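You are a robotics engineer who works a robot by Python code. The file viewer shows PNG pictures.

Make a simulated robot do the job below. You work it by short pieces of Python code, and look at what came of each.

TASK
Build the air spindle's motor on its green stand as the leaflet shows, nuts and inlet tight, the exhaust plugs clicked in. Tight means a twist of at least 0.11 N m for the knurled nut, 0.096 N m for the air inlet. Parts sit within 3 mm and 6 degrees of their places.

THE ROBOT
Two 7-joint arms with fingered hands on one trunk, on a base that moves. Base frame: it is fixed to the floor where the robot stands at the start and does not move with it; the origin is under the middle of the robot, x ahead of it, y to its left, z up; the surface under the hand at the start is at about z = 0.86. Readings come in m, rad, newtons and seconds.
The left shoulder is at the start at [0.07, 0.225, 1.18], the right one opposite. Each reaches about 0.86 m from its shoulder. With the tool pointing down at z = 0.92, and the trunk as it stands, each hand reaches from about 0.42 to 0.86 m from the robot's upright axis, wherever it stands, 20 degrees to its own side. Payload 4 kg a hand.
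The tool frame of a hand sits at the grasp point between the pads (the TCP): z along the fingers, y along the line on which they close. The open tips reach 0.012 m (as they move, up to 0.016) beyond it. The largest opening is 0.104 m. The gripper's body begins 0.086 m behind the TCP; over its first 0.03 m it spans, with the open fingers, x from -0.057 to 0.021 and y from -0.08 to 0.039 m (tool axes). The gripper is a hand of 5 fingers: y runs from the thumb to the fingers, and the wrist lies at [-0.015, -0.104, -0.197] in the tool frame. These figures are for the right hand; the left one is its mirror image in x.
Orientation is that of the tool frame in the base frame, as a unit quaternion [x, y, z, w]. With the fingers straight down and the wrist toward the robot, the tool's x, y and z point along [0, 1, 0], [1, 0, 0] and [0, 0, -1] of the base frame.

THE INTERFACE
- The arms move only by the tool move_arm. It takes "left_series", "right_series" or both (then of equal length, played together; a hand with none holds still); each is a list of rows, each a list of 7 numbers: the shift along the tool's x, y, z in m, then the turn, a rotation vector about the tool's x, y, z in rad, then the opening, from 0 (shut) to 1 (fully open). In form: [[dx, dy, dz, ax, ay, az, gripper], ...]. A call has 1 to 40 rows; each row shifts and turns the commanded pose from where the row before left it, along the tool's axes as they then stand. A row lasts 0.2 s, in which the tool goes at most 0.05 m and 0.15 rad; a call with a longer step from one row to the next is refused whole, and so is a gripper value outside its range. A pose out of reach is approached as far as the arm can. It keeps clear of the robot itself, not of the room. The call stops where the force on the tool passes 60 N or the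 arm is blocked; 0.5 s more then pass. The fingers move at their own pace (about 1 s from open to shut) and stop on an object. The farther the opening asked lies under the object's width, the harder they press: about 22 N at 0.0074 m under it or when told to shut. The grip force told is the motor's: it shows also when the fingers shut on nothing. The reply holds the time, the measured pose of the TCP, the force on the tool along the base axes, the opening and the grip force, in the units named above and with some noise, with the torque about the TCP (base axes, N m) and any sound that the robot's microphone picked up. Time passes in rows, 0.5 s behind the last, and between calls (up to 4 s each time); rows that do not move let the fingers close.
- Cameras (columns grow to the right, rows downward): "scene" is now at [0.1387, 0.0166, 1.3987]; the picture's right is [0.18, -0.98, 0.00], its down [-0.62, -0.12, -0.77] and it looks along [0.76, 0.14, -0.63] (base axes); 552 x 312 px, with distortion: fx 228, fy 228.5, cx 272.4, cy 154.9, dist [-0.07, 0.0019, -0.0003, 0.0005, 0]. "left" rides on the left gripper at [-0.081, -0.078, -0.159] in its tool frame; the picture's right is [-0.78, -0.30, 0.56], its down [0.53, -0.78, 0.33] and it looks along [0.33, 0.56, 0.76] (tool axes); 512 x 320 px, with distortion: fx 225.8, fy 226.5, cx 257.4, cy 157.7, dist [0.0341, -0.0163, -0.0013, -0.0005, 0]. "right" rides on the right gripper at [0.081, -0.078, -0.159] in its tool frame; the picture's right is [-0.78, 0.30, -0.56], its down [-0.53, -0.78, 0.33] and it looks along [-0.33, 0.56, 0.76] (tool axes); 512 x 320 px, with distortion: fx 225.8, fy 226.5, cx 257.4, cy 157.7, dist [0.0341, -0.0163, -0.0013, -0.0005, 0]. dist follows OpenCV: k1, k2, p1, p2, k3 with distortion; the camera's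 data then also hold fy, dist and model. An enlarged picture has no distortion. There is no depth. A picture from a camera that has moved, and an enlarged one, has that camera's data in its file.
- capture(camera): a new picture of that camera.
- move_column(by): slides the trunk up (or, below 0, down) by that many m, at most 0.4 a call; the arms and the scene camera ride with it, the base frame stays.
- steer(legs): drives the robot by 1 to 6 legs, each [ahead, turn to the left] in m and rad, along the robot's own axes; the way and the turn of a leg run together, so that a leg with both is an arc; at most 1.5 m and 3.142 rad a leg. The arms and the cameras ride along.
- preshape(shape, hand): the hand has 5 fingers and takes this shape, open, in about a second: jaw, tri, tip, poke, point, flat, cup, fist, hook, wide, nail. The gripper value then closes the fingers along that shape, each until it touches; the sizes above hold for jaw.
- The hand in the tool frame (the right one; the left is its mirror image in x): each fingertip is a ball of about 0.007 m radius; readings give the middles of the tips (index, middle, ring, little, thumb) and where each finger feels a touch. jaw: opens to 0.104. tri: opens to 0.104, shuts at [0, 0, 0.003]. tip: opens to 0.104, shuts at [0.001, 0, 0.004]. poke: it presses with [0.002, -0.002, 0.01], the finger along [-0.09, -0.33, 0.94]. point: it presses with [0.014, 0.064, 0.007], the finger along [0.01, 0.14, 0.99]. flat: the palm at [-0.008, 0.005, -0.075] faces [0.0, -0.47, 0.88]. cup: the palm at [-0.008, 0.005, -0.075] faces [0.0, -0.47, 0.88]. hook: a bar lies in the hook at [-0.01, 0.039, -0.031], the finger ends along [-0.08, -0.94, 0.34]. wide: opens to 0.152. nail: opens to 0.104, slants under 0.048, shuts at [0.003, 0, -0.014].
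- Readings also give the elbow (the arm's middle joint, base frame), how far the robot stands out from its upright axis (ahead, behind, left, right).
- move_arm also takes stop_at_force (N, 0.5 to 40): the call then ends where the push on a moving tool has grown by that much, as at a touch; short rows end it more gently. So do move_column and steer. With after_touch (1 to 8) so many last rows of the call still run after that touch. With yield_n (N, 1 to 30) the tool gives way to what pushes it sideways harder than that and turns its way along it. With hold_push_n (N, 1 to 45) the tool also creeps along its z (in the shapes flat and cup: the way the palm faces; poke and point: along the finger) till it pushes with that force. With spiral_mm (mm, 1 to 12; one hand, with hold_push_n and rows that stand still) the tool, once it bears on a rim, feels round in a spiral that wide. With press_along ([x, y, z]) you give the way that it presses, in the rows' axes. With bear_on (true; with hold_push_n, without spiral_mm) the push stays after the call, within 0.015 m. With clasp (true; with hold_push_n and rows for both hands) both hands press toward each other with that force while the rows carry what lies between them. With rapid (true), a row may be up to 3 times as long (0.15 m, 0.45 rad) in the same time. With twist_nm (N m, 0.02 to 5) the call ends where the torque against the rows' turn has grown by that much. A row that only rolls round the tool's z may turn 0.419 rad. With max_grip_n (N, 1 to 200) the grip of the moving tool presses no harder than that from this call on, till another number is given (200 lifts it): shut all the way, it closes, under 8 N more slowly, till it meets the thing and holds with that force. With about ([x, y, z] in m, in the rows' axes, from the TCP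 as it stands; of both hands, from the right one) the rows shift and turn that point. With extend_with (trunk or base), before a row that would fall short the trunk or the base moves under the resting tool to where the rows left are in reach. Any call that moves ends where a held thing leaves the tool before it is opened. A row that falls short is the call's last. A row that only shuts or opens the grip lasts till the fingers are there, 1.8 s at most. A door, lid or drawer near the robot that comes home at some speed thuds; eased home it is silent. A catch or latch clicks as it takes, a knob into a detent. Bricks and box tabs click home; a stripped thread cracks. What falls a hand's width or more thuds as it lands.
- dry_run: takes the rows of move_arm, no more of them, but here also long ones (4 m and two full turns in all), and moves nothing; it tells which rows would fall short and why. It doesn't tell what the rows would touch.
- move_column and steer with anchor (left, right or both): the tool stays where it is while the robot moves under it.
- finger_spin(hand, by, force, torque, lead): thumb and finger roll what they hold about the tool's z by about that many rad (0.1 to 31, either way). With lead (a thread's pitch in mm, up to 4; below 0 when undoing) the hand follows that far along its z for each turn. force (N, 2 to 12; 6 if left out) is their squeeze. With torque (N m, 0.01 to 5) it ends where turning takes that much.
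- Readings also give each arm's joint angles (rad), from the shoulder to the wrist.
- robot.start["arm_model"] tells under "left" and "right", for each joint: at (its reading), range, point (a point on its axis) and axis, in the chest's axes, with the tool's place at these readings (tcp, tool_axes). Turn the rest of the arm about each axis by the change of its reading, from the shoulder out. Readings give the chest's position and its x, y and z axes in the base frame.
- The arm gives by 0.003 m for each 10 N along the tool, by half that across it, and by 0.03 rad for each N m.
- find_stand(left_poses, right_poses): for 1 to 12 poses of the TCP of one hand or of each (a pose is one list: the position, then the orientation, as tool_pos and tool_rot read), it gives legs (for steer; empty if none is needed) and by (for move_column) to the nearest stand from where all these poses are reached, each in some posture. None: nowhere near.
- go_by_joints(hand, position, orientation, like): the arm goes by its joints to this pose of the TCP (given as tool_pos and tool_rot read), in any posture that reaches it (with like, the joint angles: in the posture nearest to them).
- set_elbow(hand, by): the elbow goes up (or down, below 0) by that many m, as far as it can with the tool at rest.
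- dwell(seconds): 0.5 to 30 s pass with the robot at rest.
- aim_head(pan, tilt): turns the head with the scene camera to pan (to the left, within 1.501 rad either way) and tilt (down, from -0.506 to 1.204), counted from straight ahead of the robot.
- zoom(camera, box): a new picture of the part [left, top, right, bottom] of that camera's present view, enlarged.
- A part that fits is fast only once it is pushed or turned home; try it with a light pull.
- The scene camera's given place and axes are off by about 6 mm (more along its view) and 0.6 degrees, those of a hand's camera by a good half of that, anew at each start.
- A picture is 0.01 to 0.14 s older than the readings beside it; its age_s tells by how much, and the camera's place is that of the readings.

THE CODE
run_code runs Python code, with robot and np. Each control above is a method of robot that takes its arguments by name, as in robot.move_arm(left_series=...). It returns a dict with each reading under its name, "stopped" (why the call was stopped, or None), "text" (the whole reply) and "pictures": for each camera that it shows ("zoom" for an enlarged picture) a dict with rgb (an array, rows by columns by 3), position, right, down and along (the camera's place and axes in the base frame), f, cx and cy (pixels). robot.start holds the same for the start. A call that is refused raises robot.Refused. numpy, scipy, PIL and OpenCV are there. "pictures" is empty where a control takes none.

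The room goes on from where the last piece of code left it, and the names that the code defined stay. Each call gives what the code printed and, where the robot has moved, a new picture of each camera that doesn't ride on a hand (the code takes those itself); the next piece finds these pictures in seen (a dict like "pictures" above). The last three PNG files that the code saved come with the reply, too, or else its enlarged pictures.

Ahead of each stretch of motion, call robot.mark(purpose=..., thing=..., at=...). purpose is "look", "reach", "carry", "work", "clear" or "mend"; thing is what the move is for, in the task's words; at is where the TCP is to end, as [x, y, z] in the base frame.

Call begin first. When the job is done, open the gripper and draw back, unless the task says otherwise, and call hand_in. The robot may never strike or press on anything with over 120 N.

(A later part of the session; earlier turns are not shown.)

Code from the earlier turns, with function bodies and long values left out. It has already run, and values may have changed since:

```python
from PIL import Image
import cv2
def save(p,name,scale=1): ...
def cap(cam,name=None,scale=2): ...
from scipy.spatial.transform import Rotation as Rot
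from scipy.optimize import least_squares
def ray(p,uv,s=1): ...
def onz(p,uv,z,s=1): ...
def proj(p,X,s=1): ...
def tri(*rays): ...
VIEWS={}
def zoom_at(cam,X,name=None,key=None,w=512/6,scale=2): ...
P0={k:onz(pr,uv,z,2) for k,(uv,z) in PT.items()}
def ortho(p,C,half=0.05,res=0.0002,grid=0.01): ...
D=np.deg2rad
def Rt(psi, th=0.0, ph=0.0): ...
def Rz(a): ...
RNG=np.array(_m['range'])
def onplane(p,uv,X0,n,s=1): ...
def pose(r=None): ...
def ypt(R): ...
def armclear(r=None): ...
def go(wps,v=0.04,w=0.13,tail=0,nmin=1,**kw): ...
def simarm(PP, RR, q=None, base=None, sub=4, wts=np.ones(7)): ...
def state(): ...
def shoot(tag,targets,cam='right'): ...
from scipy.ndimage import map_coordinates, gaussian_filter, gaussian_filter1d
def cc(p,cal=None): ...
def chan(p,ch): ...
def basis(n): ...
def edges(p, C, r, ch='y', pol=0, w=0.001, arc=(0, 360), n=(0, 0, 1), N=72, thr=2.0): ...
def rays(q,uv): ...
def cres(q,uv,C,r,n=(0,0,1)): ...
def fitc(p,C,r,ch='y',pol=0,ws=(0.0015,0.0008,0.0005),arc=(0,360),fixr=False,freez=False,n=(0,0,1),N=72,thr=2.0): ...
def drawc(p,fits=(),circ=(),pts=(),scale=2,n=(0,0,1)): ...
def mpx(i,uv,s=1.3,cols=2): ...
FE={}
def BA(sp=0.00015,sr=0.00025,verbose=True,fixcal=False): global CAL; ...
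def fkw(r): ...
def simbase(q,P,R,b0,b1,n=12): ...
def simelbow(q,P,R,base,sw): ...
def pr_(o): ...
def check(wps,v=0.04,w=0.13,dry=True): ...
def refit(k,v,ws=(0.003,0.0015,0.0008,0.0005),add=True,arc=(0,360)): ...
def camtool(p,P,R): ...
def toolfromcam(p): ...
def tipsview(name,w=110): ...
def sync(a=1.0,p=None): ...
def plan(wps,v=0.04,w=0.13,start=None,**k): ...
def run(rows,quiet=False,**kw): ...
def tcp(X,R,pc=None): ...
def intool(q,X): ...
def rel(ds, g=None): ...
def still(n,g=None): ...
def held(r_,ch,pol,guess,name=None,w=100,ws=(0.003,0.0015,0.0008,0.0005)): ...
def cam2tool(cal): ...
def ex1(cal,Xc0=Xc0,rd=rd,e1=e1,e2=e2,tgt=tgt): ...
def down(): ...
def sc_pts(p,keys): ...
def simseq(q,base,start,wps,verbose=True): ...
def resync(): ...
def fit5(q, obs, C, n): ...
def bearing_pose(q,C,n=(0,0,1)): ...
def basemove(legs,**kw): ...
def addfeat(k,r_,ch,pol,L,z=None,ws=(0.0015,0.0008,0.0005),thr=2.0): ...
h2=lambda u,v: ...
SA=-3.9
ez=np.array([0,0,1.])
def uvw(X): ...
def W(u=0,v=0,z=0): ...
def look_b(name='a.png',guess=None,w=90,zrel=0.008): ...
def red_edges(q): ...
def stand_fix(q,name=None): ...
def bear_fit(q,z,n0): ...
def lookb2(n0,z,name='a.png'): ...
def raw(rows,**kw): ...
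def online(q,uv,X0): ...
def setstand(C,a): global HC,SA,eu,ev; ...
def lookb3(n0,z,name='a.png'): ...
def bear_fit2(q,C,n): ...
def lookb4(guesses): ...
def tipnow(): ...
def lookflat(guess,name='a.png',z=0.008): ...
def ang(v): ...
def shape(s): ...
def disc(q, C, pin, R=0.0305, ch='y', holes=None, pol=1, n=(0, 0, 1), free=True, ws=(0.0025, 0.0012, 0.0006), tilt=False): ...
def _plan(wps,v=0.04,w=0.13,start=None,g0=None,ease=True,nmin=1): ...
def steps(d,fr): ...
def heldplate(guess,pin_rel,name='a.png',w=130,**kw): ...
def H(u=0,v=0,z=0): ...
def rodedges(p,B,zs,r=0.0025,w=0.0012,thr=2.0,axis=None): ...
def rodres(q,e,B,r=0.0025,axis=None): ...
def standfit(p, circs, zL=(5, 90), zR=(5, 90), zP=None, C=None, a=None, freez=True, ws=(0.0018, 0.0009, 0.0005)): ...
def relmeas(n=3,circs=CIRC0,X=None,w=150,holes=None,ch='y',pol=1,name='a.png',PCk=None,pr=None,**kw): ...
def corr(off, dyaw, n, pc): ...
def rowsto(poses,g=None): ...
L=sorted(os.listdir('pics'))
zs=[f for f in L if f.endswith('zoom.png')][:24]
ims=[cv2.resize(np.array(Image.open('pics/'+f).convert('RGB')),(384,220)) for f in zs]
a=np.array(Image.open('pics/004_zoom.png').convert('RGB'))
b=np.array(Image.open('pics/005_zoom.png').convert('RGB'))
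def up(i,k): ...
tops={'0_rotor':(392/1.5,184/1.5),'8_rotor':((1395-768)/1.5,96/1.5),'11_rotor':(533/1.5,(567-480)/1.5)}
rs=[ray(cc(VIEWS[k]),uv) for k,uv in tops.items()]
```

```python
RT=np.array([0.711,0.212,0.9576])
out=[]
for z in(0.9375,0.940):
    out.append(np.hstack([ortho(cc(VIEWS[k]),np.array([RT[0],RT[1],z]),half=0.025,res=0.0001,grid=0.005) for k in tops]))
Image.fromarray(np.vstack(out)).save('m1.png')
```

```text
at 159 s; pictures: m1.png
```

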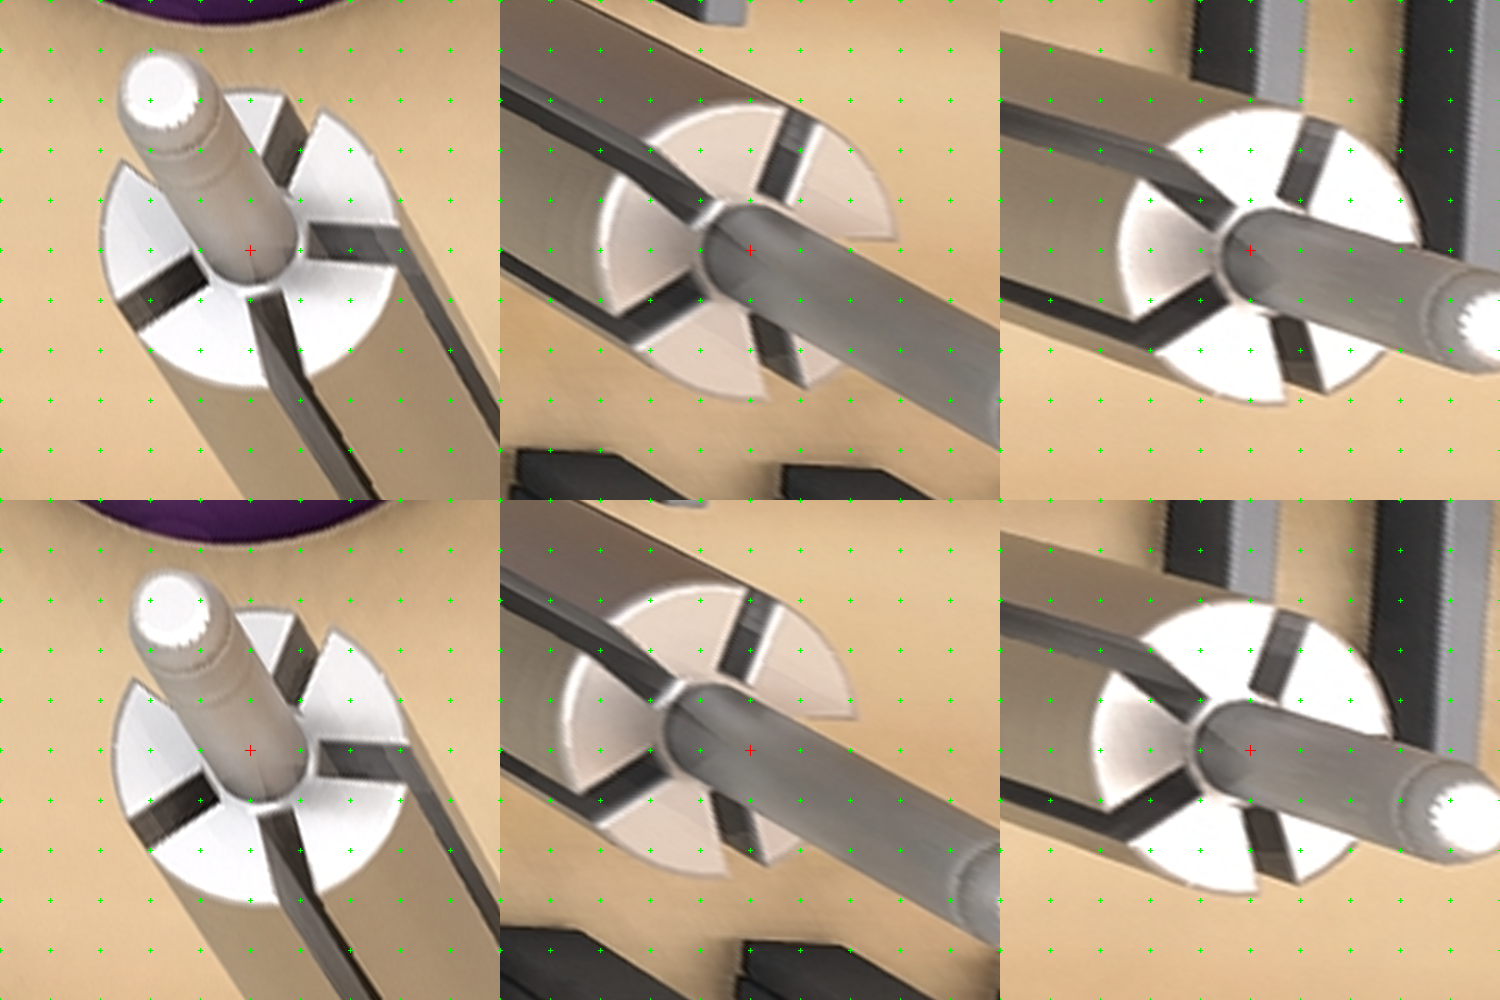

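```python
PSI=-56; RG=Rt(PSI); PR=np.array([0.7112,0.2115,0.9536])
wps=[(np.array([0.80,0.36,1.105]),Rt(0),0.04),(PR+[0.005,0.015,0.08],Rt(PSI+6),0.04),(PR+[0,0,0.035],RG,0.04)]
oo=check(wps+[(PR,RG,0.04)])
for o in oo: pr_(o)
```

```text
rows 14 min clr 0.068 max err 0.0000 max elbow z 1.38
   q [ 1.05  1.71 -1.8   1.83 -2.27  1.27 -0.71] sw 34 clr 0.068 err 0.0000 elbow [0.53 0.09 1.36]
   dry: every row is in reach
   q [ 1.21  1.53 -1.38  1.49 -1.98  0.86 -2.45] sw 7 clr 0.160 err 0.0000 elbow [0.56 0.14 1.34]
   q [ 1.21  1.6  -1.38  1.59 -2.06  0.93 -2.26] sw 8 clr 0.166 err 0.0000 elbow [0.55 0.12 1.35]
   q [ 1.2   1.65 -1.39  1.68 -2.13  1.   -2.09] sw 9 clr 0.171 err 0.0000 elbow [0.54 0.11 1.36]
   q [ 1.2   1.7  -1.4   1.75 -2.17  1.07 -1.93] sw 10 clr 0.176 err 0.0000 elbow [0.53 0.09 1.36]
   q [ 1.19  1.74 -1.41  1.81 -2.21  1.14 -1.79] sw 11 clr 0.177 err 0.0000 elbow [0.53 0.08 1.37]
   q [ 1.19  1.78 -1.43  1.87 -2.23  1.21 -1.65] sw 12 clr 0.172 err 0.0000 elbow [0.52 0.08 1.37]
   q [ 1.18  1.82 -1.45  1.92 -2.25  1.26 -1.51] sw 14 clr 0.162 err 0.0000 elbow [0.51 0.07 1.38]
   q [ 1.16  1.84 -1.49  1.96 -2.26  1.31 -1.37] sw 16 clr 0.146 err 0.0000 elbow [0.51 0.06 1.38]
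   q [ 1.15  1.86 -1.53  1.99 -2.26  1.35 -1.24] sw 18 clr 0.131 err 0.0000 elbow [0.5  0.06 1.38]
   q [ 1.14  1.87 -1.57  1.99 -2.26  1.38 -1.11] sw 20 clr 0.117 err 0.0000 elbow [0.5  0.06 1.38]
   q [ 1.12  1.86 -1.62  1.98 -2.25  1.4  -0.98] sw 22 clr 0.106 err 0.0000 elbow [0.5  0.06 1.38]
   q [ 1.1   1.83 -1.68  1.94 -2.24  1.38 -0.86] sw 26 clr 0.093 err 0.0000 elbow [0.51 0.06 1.38]
   q [ 1.07  1.76 -1.76  1.86 -2.26  1.31 -0.75] sw 31 clr 0.075 err 0.0000 elbow [0.52 0.08 1.37]
   q [ 1.05  1.71 -1.8   1.83 -2.27  1.27 -0.71] sw 34 clr 0.068 err 0.0000 elbow [0.53 0.09 1.36]
at 159 s; pictures: scene
```

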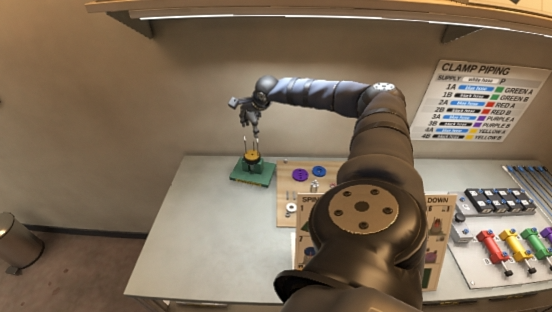

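```python
robot.mark(purpose='reach',thing='rotor',at=[float(x) for x in PR])
r_=go(wps,tail=1)
print(r_['right_fingertips'])
ZT=0.9378
T12={'rotor':np.array([0.711,0.212,0.94]),'white':P0['white'],'vanes':np.array([0.62,0.13,0.89]),'cyl':FE['cyl_bore']['C'],'sleeve':P0['sleeve'],'b1':FE['b1']['C'],'p1':P0['p1']}
shoot('12',T12)
q=VIEWS['12_rotor']
f=fitc(q,[0.711,0.212,ZT],0.015,'y',0,ws=(0.003,0.0012,0.0006),fixr=True,N=180); print(f['C'],f['n'],f['rms'])
f2=fitc(q,f['C'],0.015,'y',0,ws=(0.0006,0.0005),N=180); print(f2['C'],f2['r'],f2['n'],f2['rms'])
save({'rgb':drawc(q,[f])},'a.png'); cap('right','b.png')
```

```text
time_s 162.0 | stopped None | right_tool_pos [0.7105, 0.2132, 0.9885] | right_force [0.2, -0.1, 0.6] | right_torque [-0.02, -0.01, 0.03] | right_finger_gap 0.0392 | right_finger_force 0.1 | right_joint angles [1.112, 1.782, -1.766, 1.888, -2.25, 1.346, -0.784] | 
  >> right joints allow a turn about the tool's z of: [6.283, -3.491]
  >> stops so far: 1
  meas-cmd mm [-0.7  1.7 -0.1] deg [-0.25  0.04 -0.03] ypt [-56.03, -0.18, -0.19] swivel,clear (29.1, 0.083)
[[0.0084, 0.0275, 0.0039], [-0.0074, 0.0261, 0.0041], [-0.0258, -0.0073, -0.0556], [-0.036, -0.008, -0.0619], [0.0006, -0.0277, 0.0029]]
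[0.7098 0.2104 0.9378] 64 0.3775565232662912
[0.7101 0.2105 0.9378] 0.014740900557052274 96 0.28578241839133695
at 162 s; pictures: scene, a.png, b.png
```

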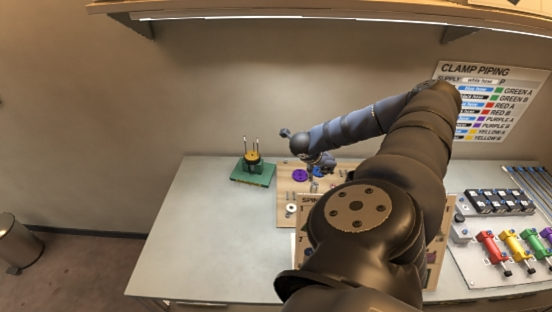

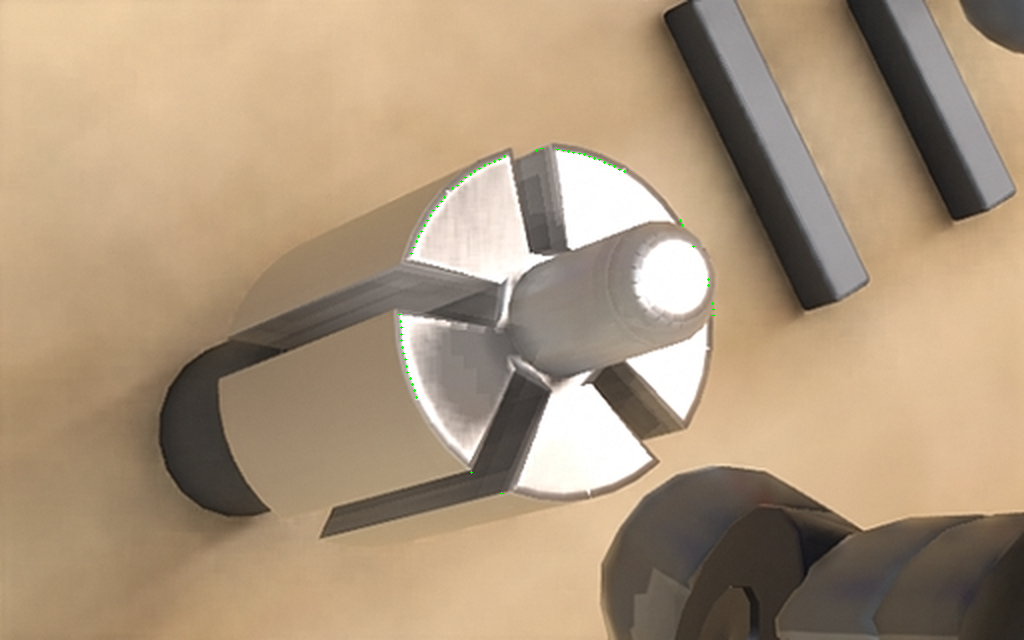

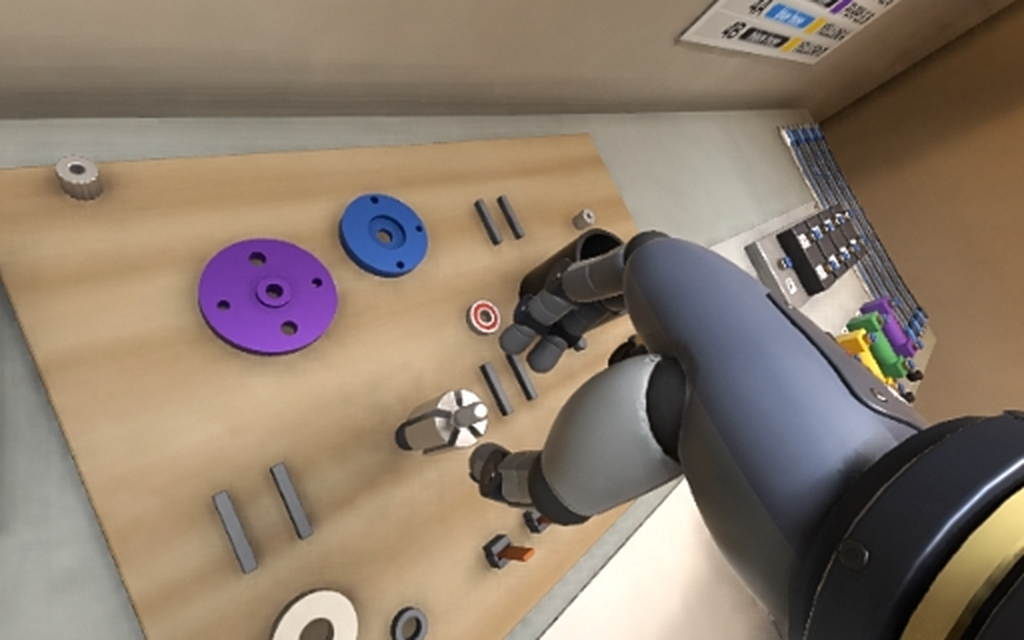

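```python
shoot('12',{'n1':P0['n1'],'purple':np.array([0.8215,0.2463,0.8775]),'v1':np.array([0.622,0.2,0.895]),'blue':np.array([0.839,0.162,0.8775])})
def segedges(p,A,Bd,w,thr=2.0,ch='y',pol=0):
    # A: points (n,3), Bd: unit search directions (n,3)
    q=cc(p); im=gaussian_filter(chan(p,ch),0.6); Hh,Ww=im.shape; out=[]; idx=[]
    for j,(a,b) in enumerate(zip(np.atleast_2d(proj(q,A-Bd*w)),np.atleast_2d(proj(q,A+Bd*w)))):
        if min(a.min(),b.min())<1 or max(a[0],b[0])>Ww-2 or max(a[1],b[1])>Hh-2: continue
        L=np.linalg.norm(b-a); m=max(int(L*4),12); t=np.linspace(0,1,m); pts=a+t[:,None]*(b-a)
        g=np.gradient(map_coordinates(im,[pts[:,1],pts[:,0]],order=3,prefilter=False))*(m-1)/L; g=np.abs(g) if pol==0 else g*pol
        i=int(np.argmax(g))
        if i<1 or i>m-2 or g[i]<thr: continue
        den=g[i-1]-2*g[i]+g[i+1]; di=0.5*(g[i-1]-g[i+1])/den if den<0 else 0
        out.append(a+(i+di)/(m-1)*(b-a)); idx.append(j)
    return np.array(out).reshape(-1,2),np.array(idx,int)
def rotmodel(hw=0.00205,rb=0.0147):
    A=[];N=[]
    for k in range(5):
        a=D(72*k); e=np.array([np.cos(a),np.sin(a),0]); t=np.array([-np.sin(a),np.cos(a),0])
        for r_ in np.linspace(0.0075,0.0135,8):
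            for s in(1,-1): A.append(e*r_+t*s*hw); N.append(t*s)
        for b in np.linspace(13,59,10):
            e2=np.array([np.cos(a+D(b)),np.sin(a+D(b)),0]); A.append(e2*rb); N.append(-e2)
    return np.array(A),np.array(N)
def modelfit(p,A,N,C,a,ws=(0.0015,0.0008,0.0005),pol=1,freez=False,n=ez,ch='y',thr=2.0):
    q=cc(p); C=np.array(C,float); T=Rot.align_vectors([n],[ez])[0].as_matrix() if n[2]<1-1e-12 else np.eye(3)
    for w in ws:
        M=T@Rz(D(a)); uv,ix=segedges(p,C+A@M.T,N@M.T,w,pol=pol,ch=ch,thr=thr); o,d=rays(q,uv)
        def f(x):
            M=T@Rz(D(a+x[3]*3000)); c=C+np.array([x[0],x[1],x[2]*freez]); X=c+A[ix]@M.T; nn=np.cross(np.cross(N[ix]@M.T,T[:,2]),d); nn/=np.linalg.norm(nn,axis=1)[:,None]
            return np.r_[np.einsum('ij,ij->i',X-o,nn)*q['f']/np.linalg.norm(c-o),x[2]*1]
        s=least_squares(f,np.zeros(4),x_scale=1e-3,loss='cauchy',f_scale=0.5); res=f(s.x)[:-1]
        C=C+np.array([s.x[0],s.x[1],s.x[2]*freez]); a+=s.x[3]*3000
    ok=np.abs(res)<0.9
    return {'C':C,'a':a,'uv':uv[ok],'n':int(ok.sum()),'res':res,'ix':ix,'rms':float(np.sqrt(np.mean(res[ok]**2)))}
for hw in(0.0019,0.0020,0.0021,0.0022):
  for rb in(0.0146,0.0147,0.0148):
    A_,N_=rotmodel(hw,rb); f=modelfit(q,A_,N_,[0.7101,0.2105,ZT],-94); print(hw,rb,f['C'],round(f['a'],2),f['n'],round(f['rms'],2))
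Pq,Rq=toolfromcam(q); print(Pq,ypt(Rq))
save({'rgb':drawc(q,[f])},'a.png')
```

```text
0.0019 0.0146 [0.7104 0.2105 0.9378] -92.82 61 0.44
0.0019 0.0147 [0.7102 0.2105 0.9378] -93.33 57 0.43
0.0019 0.0148 [0.71   0.2105 0.9378] -93.72 49 0.37
0.002 0.0146 [0.7103 0.2105 0.9378] -93.15 82 0.53
0.002 0.0147 [0.7103 0.2105 0.9378] -93.25 69 0.54
0.002 0.0148 [0.7103 0.2104 0.9378] -93.2 59 0.48
0.0021 0.0146 [0.7104 0.2105 0.9378] -93.31 88 0.54
0.0021 0.0147 [0.7103 0.2104 0.9378] -93.31 70 0.52
0.0021 0.0148 [0.7103 0.2104 0.9378] -93.3 63 0.47
0.0022 0.0146 [0.7104 0.2105 0.9378] -93.39 76 0.48
0.0022 0.0147 [0.7103 0.2105 0.9378] -93.4 61 0.46
0.0022 0.0148 [0.7104 0.2104 0.9378] -93.37 51 0.39
[0.7106 0.2114 0.9885] (np.float64(-56.03), np.float64(-0.19), np.float64(-0.13))
at 162 s; pictures: a.png
```

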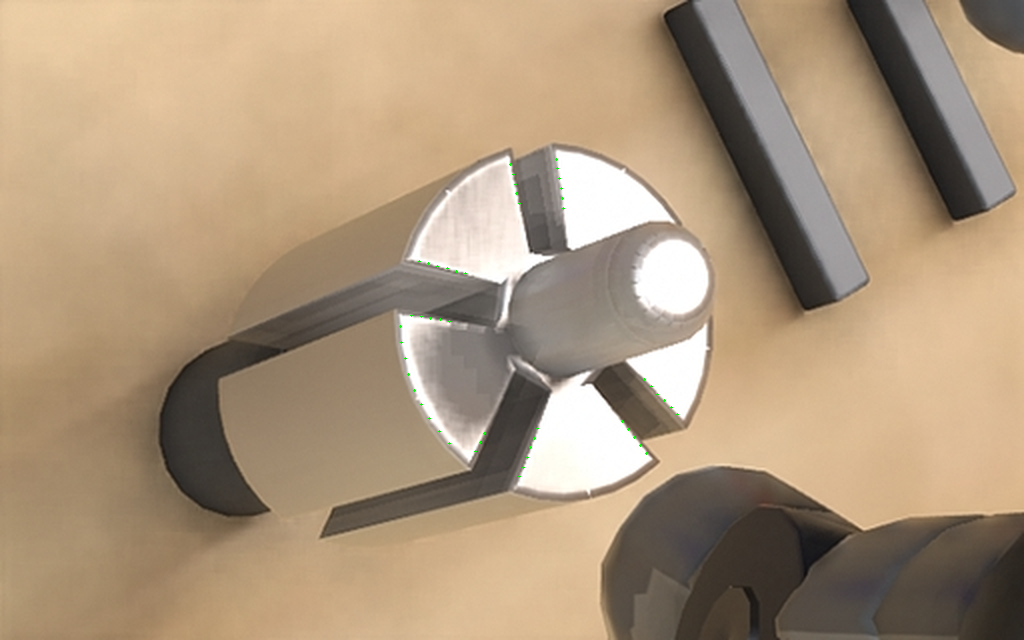

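```python
dd=np.array([0.7104,0.2105,0.9536])-Pq-Rq[:,0]*0.0005
r_=run(rel(steps(dd,[0.3,0.45,0.25]),0.04)+still(1,0.0)+still(2,0.0),max_grip_n=15)
print(r_['right_fingertips'],r_.get('right_touch'))
q=zoom_at('right',[0.7104,0.2105,0.94],w=130); save(q,'a.png',2); cap('right','b.png')
```

```text
time_s 165.4 | stopped None | right_tool_pos [0.7111, 0.2135, 0.9542] | right_force [-0.3, 3.7, -0.2] | right_torque [-0.06, -0.01, -0.05] | right_finger_gap 0.0002 | right_finger_force 14.3 | right_joint angles [1.063, 1.709, -1.822, 1.824, -2.274, 1.265, -0.712] | 
  >> right_mean force: [-0.89, 2.48, -0.21]
  >> right_touch: [[0.0042, 0.0027, 0.0022], [-0.0055, 0.0054, 0.0076], -, -, [0.0, -0.0016, 0.0026]]
  >> right joints allow a turn about the tool's z of: [6.283, -3.316]
  >> stops so far: 1
  meas-cmd mm [0.8 2.5 0.5] deg [-0.23  0.25  0.2 ] ypt [-55.81, -0.4, -0.12] swivel,clear (34.0, 0.068)
[[0.0076, 0.0022, 0.0032], [-0.0091, 0.0085, 0.0041], [-0.0247, -0.0064, -0.0646], [-0.0366, -0.0068, -0.0688], [-0.0002, -0.007, 0.002]] [[0.0042, 0.0027, 0.0022], [-0.0055, 0.0054, 0.0076], None, None, [0.0, -0.0016, 0.0026]]
at 165 s; pictures: scene, a.png, b.png
```

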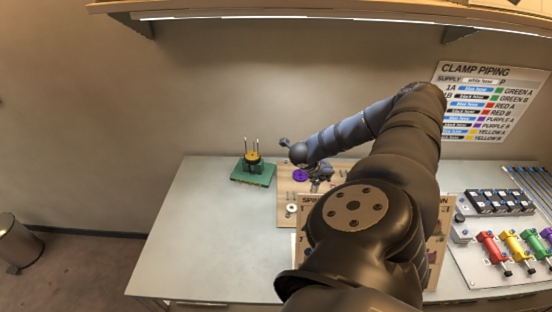

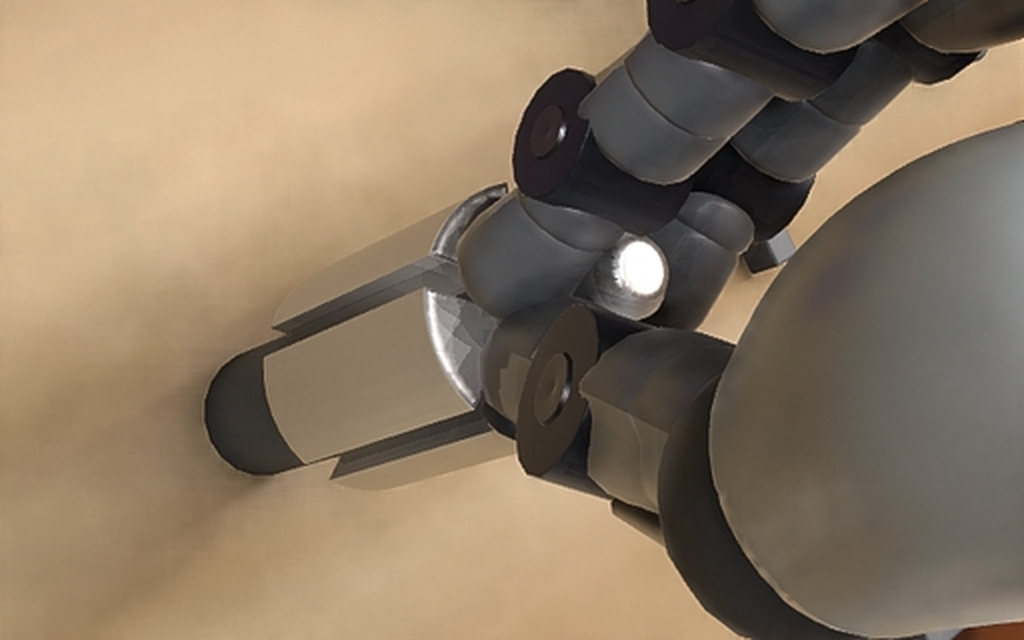

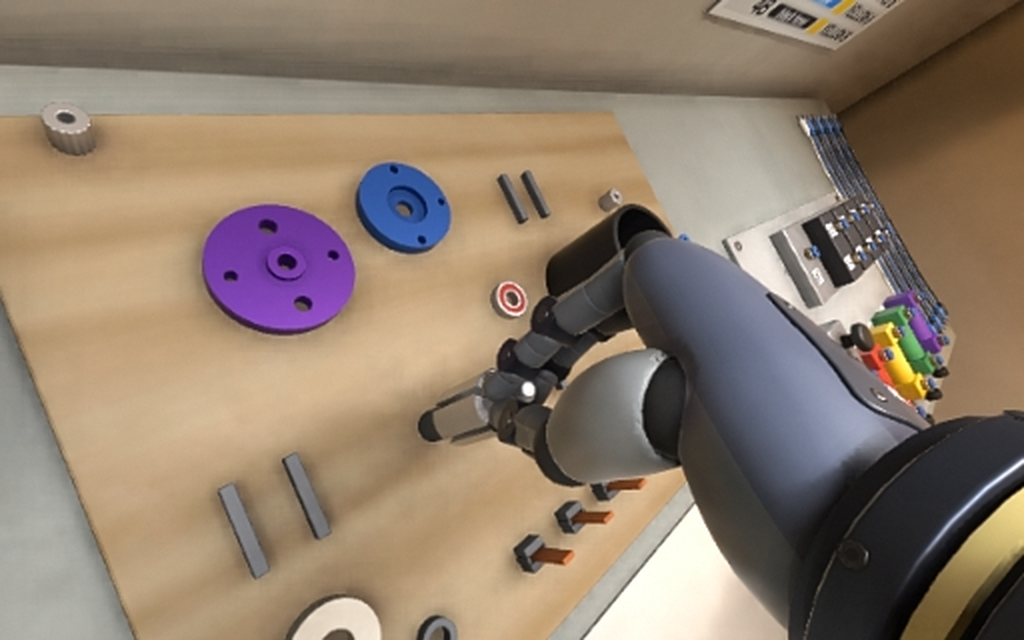

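```python
robot.mark(purpose='carry',thing='rotor',at=[float(x) for x in H(0,0,62)])
r_=run(rel([[-0.0003,0.0012,0.003],[0,0.0004,0.006],[0,0,0.009],[0,0,0.012],[0,0,0.014],[0,0,0.010],[0,0,0],[0,0,0]],0.0))
print(r_['right_fingertips'],r_.get('right_touch'))
P,R=pose(); q=zoom_at('right',P+R@np.array([0,0,0.035]),w=130); save(q,'a.png',2)
q2=zoom_at('scene',P,w=92); save(q2,'b.png',2)
```

```text
time_s 167.5 | stopped None | right_tool_pos [0.7095, 0.2117, 1.0072] | right_force [-0.4, -0.5, 0.4] | right_torque [0.03, 0.05, 0.01] | right_finger_gap 0.0001 | right_finger_force 15.2 | right_joint angles [1.105, 1.824, -1.7, 1.925, -2.227, 1.388, -0.824] | 
  >> right_mean force: [0.08, 0.38, 0.07]
  >> right joints allow a turn about the tool's z of: [6.283, -3.491]
  >> stops so far: 1
  meas-cmd mm [-0.5 -0.9 -0.5] deg [-0.05  0.06 -0.16] ypt [-56.17, -0.14, -0.08] swivel,clear (26.8, 0.092)
[[0.0076, 0.0022, 0.0032], [-0.0098, 0.0038, 0.0018], [-0.0248, -0.0043, -0.0659], [-0.0356, -0.0063, -0.0698], [0.0009, 0.0004, -0.0008]] None
at 168 s; pictures: scene, a.png, b.png
```

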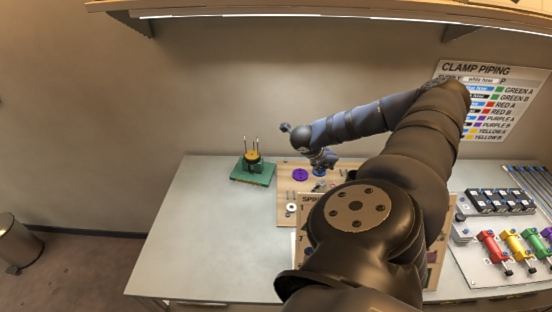

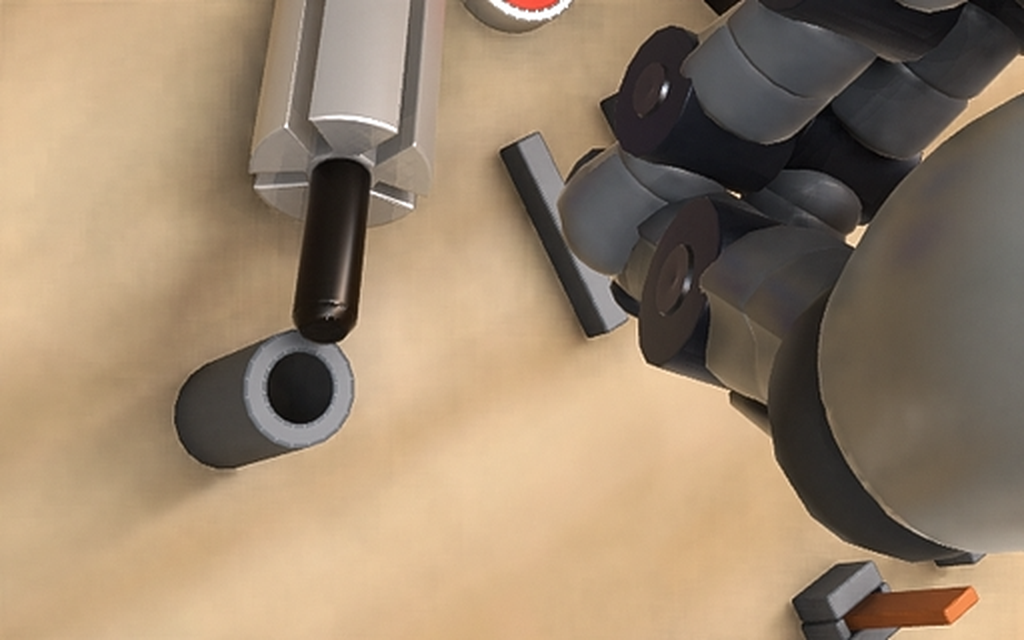

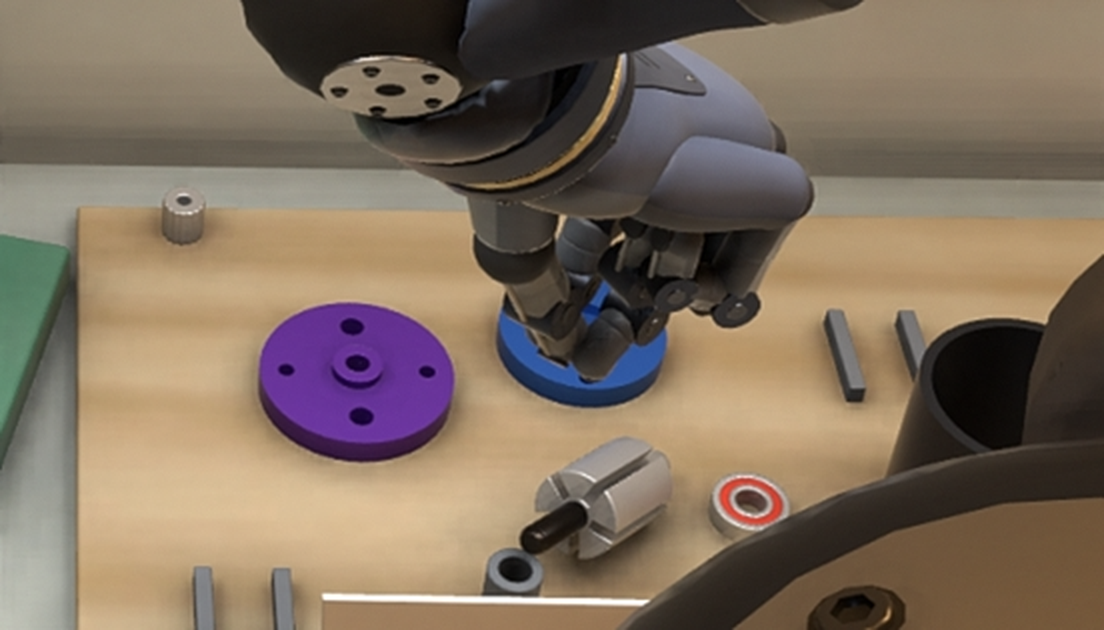

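```python
print(r_['text'][-600:])
XR=np.array([0.75,0.18,0.885])
q=zoom_at('right',XR,w=170,key='13_rotor'); save(q,'a.png',2)
q2=zoom_at('scene',XR,w=60,key='13_rotor_s'); save(q2,'b.png',2)
cap('right','c.png')
```

```text
0.0032], [-0.0098, 0.0038, 0.0018], [-0.0248, -0.0043, -0.0659], [-0.0356, -0.0063, -0.0698], [0.0009, 0.0004, -0.0008]]
right_joint angles: [1.105, 1.824, -1.7, 1.925, -2.227, 1.388, -0.824]
right_elbow: [0.5133, 0.0668, 1.3759]
right joints allow a turn about the tool's z of: [6.283, -3.491]
trunk travel left (down, up): [-0.847, 0.093]
robot x, y, heading: [0.0432, 0.351, 1.001]
stands out: [0.511, 0.27, 0.61, 0.681]
chest position: [0.0416, 0.3536, 1.3521]
chest axes: [[0.5392, 0.8422, 0.0001], [-0.8422, 0.5392, -0.0001], [-0.0002, 0.0, 1.0]]
head pan, tilt: [-1.049, 0.723]
stops so far: 1
at 168 s; pictures: a.png, b.png, c.png
```

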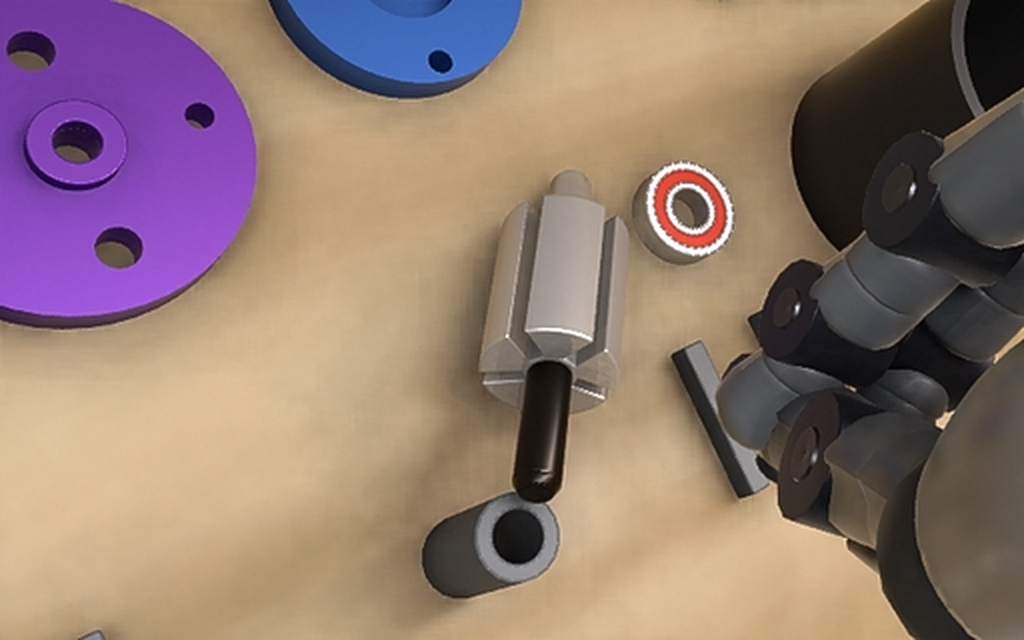

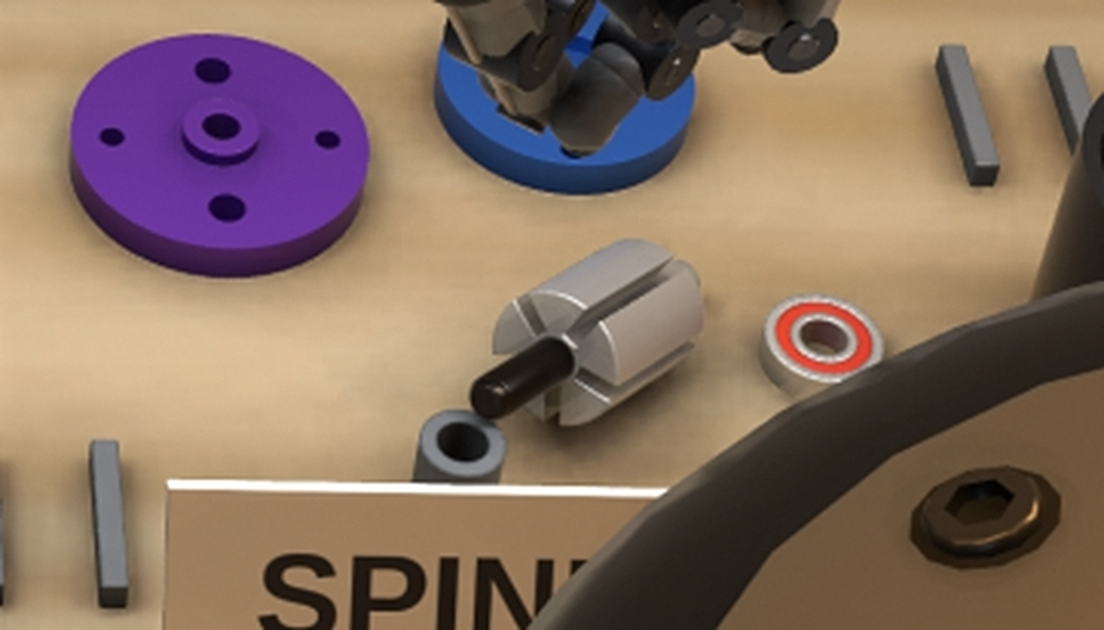

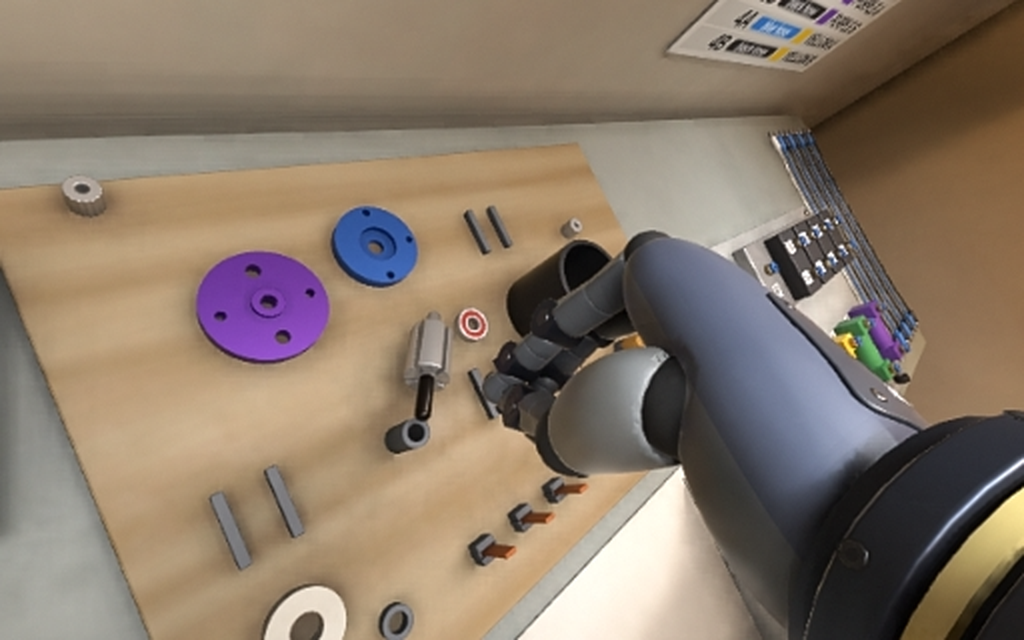

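```python
qa=zoom_at('right',XR,w=100,key='13_rotor'); qs=VIEWS['13_rotor_s']
save(qa,'a.png',2)
qo=VIEWS['13_rotor']
print(tri(ray(cc(qa),(256,160)),ray(qs,(276,160))))
print('cup top', [onz(cc(qa),(u,v),0.8925) for u,v in[(256,160)]])
print(onz(qs,(461/2,442/2),0.8925), onz(qs,(823/2,338/2),0.8755), FE['b1']['C'], onz(qs,(111/2,136/2),0.8775),FE['pur_b']['C'])
fb=fitc(qa,FE['b1']['C'],0.01038,'r',-1,ws=(0.003,0.001,0.0005)); print(fb and (fb['C'],fb['n']))
```

```text
(array([0.7526, 0.1791, 0.8781]), [0.001522172063829142, 0.0015221720638291065])
cup top [array([0.7514, 0.1879, 0.8925])]
[0.7086 0.2078 0.8925] [0.7478 0.1183 0.8755] [0.7574 0.1204 0.8753] [0.8145 0.2675 0.8775] [0.8229 0.2713 0.8775]
(array([0.7577, 0.1199, 0.8753]), 72)
at 168 s; pictures: a.png
```

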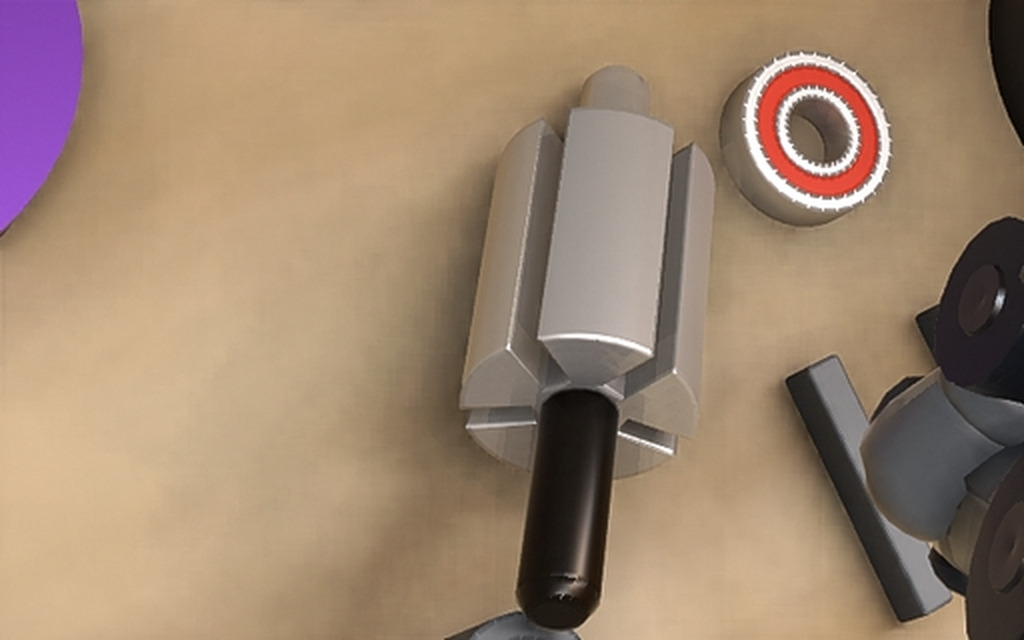

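```python
def corner(k,s,z,hw=0.0018,rb=0.0149):
    a=D(72*k); return np.array([np.cos(a)*rb-np.sin(a)*s*hw,np.sin(a)*rb+np.cos(a)*s*hw,z])
# rotor frame: z toward the light end, origin at the body's dark face; seen from the dark end, angles run clockwise
obs=[((0,1,0),(538,336)),((1,-1,0),(654,354)),((0,1,1),(570,108)),((1,-1,1),(674,126)),((0,-1,0),(509,345)),((-1,1,0),(459,407)),((0,-1,1),(543,118)),((1,1,0),(677,372)),((2,-1,0),(698,437)),((1,1,1),(693,142)),((-1,-1,0),(465,425)),((2,1,0),(677,452))]
qc=cc(qa)
def fr(x):
    R=Rot.from_rotvec(x[3:6]).as_matrix(); Lb,Ls=x[6],x[7]
    X=[x[:3]+R@corner(k,s,z*Lb) for (k,s,z),_ in obs]+[x[:3]+R@np.array([0,0,-Ls])]
    uv=np.array([u for _,u in obs]+[(557,612)],float)
    return np.r_[(proj(qc,np.array(X),2)-uv).ravel()]
w=np.array([np.cos(D(-45))*0.96,np.sin(D(-45))*0.96,-0.27]); best=None
for a0 in range(0,360,45):
    R0=Rot.align_vectors([w],[ez])[0]*Rot.from_rotvec([0,0,D(a0)])
    s=least_squares(fr,np.r_[0.735,0.19,0.893,R0.as_rotvec(),0.04,0.028],x_scale=[1e-3]*3+[0.03]*3+[1e-3]*2)
    if best is None or s.cost<best.cost: best=s
x=best.x; RO=Rot.from_rotvec(x[3:6]).as_matrix(); O=x[:3]; wv=RO[:,2]
print(best.fun.round(1)); print('O',O,'axis',wv,'heading',ang(wv),'dip',np.rad2deg(np.arcsin(wv[2])),'Lb,Ls',x[6:], 'light face',O+wv*x[6],'dark tip',O-wv*x[7])
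print('lowest',(O+wv*x[6])[2]-0.015*np.sqrt(1-wv[2]**2))
side=np.cross(ez,wv); side/=np.linalg.norm(side); upv=np.cross(wv,side)
print('slot angles from left side toward up',[round(np.rad2deg(np.arctan2((RO@corner(k,0,0))@upv,(RO@corner(k,0,0))@side)),1) for k in range(5)])
```

```text
[-1.6  1.8  1.9  0.5 -2.8  1.3  2.   1.1  1.  -0.   0.6  0.3  0.  -1.5 -0.5 -3.8 -5.5  1.2  1.7 -1.   0.5 -0.5  2.2  0.5  0.5  0.1]
O [0.7372 0.1877 0.8971] axis [ 0.6703 -0.6682 -0.3228] heading -44.91197600331704 dip -18.830584324175355 Lb,Ls [0.0388 0.0294] light face [0.7632 0.1618 0.8845] dark tip [0.7175 0.2073 0.9066]
lowest 0.8703494408763084
slot angles from left side toward up [np.float64(35.6), np.float64(107.6), np.float64(179.6), np.float64(-108.4), np.float64(-36.4)]
at 168 s; pictures: none, as the robot has not moved
```

```python
O=np.array([0.7374,0.1862,0.8943]); wv=RO[:,2].copy()
RG=Rt(-134.9,-18.8); print(RG[:,0],wv)
PG=O+wv*0.024-RG[:,2]*0.003
def Rside(head):
    z=np.array([np.cos(D(head)),np.sin(D(head)),0]); x=ez; return np.array([x,np.cross(z,x),z]).T
RS=Rside(SA+55)
def simw(wps,base=None,q=None,start=None,every=2,v=0.04,w=0.13):
    rows,PP,RR=plan(wps,v,w,start=start); oo=simarm(PP,RR,q=q,base=base)
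    for i in list(range(0,len(oo)-1,every))+[len(oo)-1]: print(i,PP[i+1].round(3),end=''); pr_(oo[i])
    return oo
w1=[(PG-RG[:,2]*0.09,Rt(-125,-14),0.06),(PG-RG[:,2]*0.04,RG,0.06),(PG,RG,0.06)]
for zc in(1.352,1.30):
    print('chest',zc)
    b=(0.0425,0.353,57.37,zc)
    oo=simw(w1,base=b,every=4)
    w2=[(PG+[0,0,0.09],RG,0),(np.array([0.80,0.33,1.09]),Rot.from_rotvec(0.6*Rot.from_matrix(RS@RG.T).as_rotvec()).as_matrix()@RG,0),(H(0,0,150),RS,0),(H(0,0,32),RS,0)]
    simw(w2,base=b,q=oo[-1][0],start=(PG,RG),every=3)
print(np.rad2deg(Rot.from_matrix(RS@RG.T).magnitude())); print(RNG)
```

```text
[ 0.6705 -0.6682 -0.3223] [ 0.6703 -0.6682 -0.3228]
chest 1.352
0 [0.719 0.203 1.007]   q [ 1.11  1.81 -1.7   1.87 -2.18  1.39 -0.83] sw 27 clr 0.105 err 0.0000 elbow [0.51 0.07 1.38]
4 [0.764 0.159 1.001]   q [ 1.15  1.65 -1.69  1.36 -1.82  1.53 -0.85] sw 26 clr 0.155 err 0.0000 elbow [0.54 0.11 1.35]
8 [0.775 0.149 0.982]   q [ 1.09  1.41 -1.72  0.79 -1.46  1.68 -0.82] sw 33 clr 0.136 err 0.0000 elbow [0.57 0.17 1.32]
12 [0.754 0.169 0.889]   q [ 0.79  1.17 -1.69  0.4  -1.06  1.66 -0.81] sw 47 clr 0.072 err 0.0166 elbow [0.57 0.22 1.25]
0 [0.754 0.169 0.91 ]   q [ 0.83  1.14 -1.74  0.31 -1.05  1.72 -0.87] sw 47 clr 0.072 err 0.0086 elbow [0.58 0.23 1.24]
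3 [0.755 0.172 0.996]   q [ 1.16  1.48 -1.75  0.88 -1.31  1.72 -0.6 ] sw 31 clr 0.147 err 0.0000 elbow [0.57 0.15 1.33]
6 [0.762 0.201 1.035]   q [ 1.26  1.71 -1.64  1.4  -1.62  1.59 -0.32] sw 18 clr 0.170 err 0.0000 elbow [0.53 0.09 1.36]
9 [0.776 0.251 1.063]   q [ 1.28  1.76 -1.59  1.71 -1.91  1.49 -0.09] sw 14 clr 0.164 err 0.0000 elbow [0.52 0.08 1.36]
12 [0.792 0.306 1.082]   q [ 1.26  1.72 -1.6   1.9  -2.26  1.43  0.14] sw 14 clr 0.137 err 0.0000 elbow [0.53 0.09 1.36]
15 [0.81  0.355 1.097]   q [ 1.2   1.64 -1.66  1.96 -2.66  1.41  0.35] sw 17 clr 0.097 err 0.0000 elbow [0.55 0.11 1.35]
18 [0.835 0.412 1.108]   q [ 1.17  1.48 -1.75  1.88 -2.86  1.44  0.52] sw 20 clr 0.071 err 0.0426 elbow [0.57 0.15 1.33]
21 [0.85  0.444 1.114]   q [ 1.75  1.2  -2.57  1.75 -2.86  1.53  0.95] sw 39 clr 0.086 err 0.0404 elbow [0.6  0.24 1.36]
24 [0.851 0.444 1.02 ]   q [ 1.4   0.93 -2.57  1.43 -2.86  1.53  1.27] sw 56 clr 0.070 err 0.0152 elbow [0.6  0.32 1.3 ]
25 [0.851 0.444 0.996]   q [ 1.31  0.87 -2.57  1.34 -2.86  1.51  1.32] sw 60 clr 0.063 err 0.0137 elbow [0.59 0.33 1.28]
chest 1.3
0 [0.719 0.203 1.007]   q [ 1.16  1.89 -1.59  1.93 -2.13  1.52 -0.93] sw 20 clr 0.098 err 0.0000 elbow [0.5  0.05 1.33]
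4 [0.764 0.159 1.001]   q [ 1.19  1.72 -1.57  1.43 -1.86  1.67 -0.9 ] sw 19 clr 0.124 err 0.0000 elbow [0.53 0.09 1.31]
8 [0.775 0.149 0.982]   q [ 1.17  1.51 -1.61  0.9  -1.58  1.81 -0.8 ] sw 23 clr 0.100 err 0.0000 elbow [0.57 0.14 1.28]
12 [0.754 0.169 0.889]   q [ 0.87  1.18 -1.62  0.34 -1.2   1.79 -0.85] sw 39 clr 0.036 err 0.0000 elbow [0.58 0.22 1.21]
0 [0.754 0.169 0.91 ]   q [ 0.93  1.28 -1.62  0.49 -1.23  1.8  -0.78] sw 36 clr 0.056 err 0.0000 elbow [0.58 0.2  1.23]
3 [0.755 0.172 0.996]   q [ 1.16  1.57 -1.55  0.97 -1.42  1.86 -0.56] sw 20 clr 0.107 err 0.0000 elbow [0.56 0.13 1.29]
6 [0.762 0.201 1.035]   q [ 1.23  1.75 -1.46  1.44 -1.63  1.73 -0.34] sw 12 clr 0.128 err 0.0000 elbow [0.53 0.08 1.32]
9 [0.776 0.251 1.063]   q [ 1.24  1.8  -1.41  1.74 -1.88  1.62 -0.14] sw 9 clr 0.133 err 0.0000 elbow [0.52 0.07 1.32]
12 [0.792 0.306 1.082]   q [ 1.22  1.76 -1.42  1.93 -2.19  1.54  0.05] sw 10 clr 0.127 err 0.0000 elbow [0.52 0.08 1.32]
15 [0.81  0.355 1.097]   q [ 1.17  1.7  -1.47  2.02 -2.58  1.48  0.23] sw 12 clr 0.090 err 0.0000 elbow [0.54 0.1  1.31]
18 [0.835 0.412 1.108]   q [ 1.1   1.56 -1.53  1.96 -2.86  1.46  0.38] sw 15 clr 0.061 err 0.0296 elbow [0.56 0.13 1.29]
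21 [0.85  0.444 1.114]   q [ 1.28  1.47 -1.89  1.93 -2.86  1.54  0.56] sw 22 clr 0.029 err 0.1210 elbow [0.57 0.16 1.28]
24 [0.851 0.444 1.02 ]   q [ 1.59  1.07 -2.57  1.61 -2.86  1.55  1.13] sw 47 clr 0.059 err 0.0233 elbow [0.6  0.28 1.29]
25 [0.851 0.444 0.996]   q [ 1.5   1.   -2.57  1.53 -2.86  1.54  1.2 ] sw 51 clr 0.057 err 0.0181 elbow [0.6  0.3  1.27]
128.02198385145687
[[-1.1519  2.9671]
 [-0.4014  2.5656]
 [-2.5656  2.5656]
 [ 0.0349  2.5133]
 [-2.8623  2.8623]
 [-2.0071  2.0071]
 [-3.002   3.002 ]]
at 168 s; pictures: none, as the robot has not moved
```

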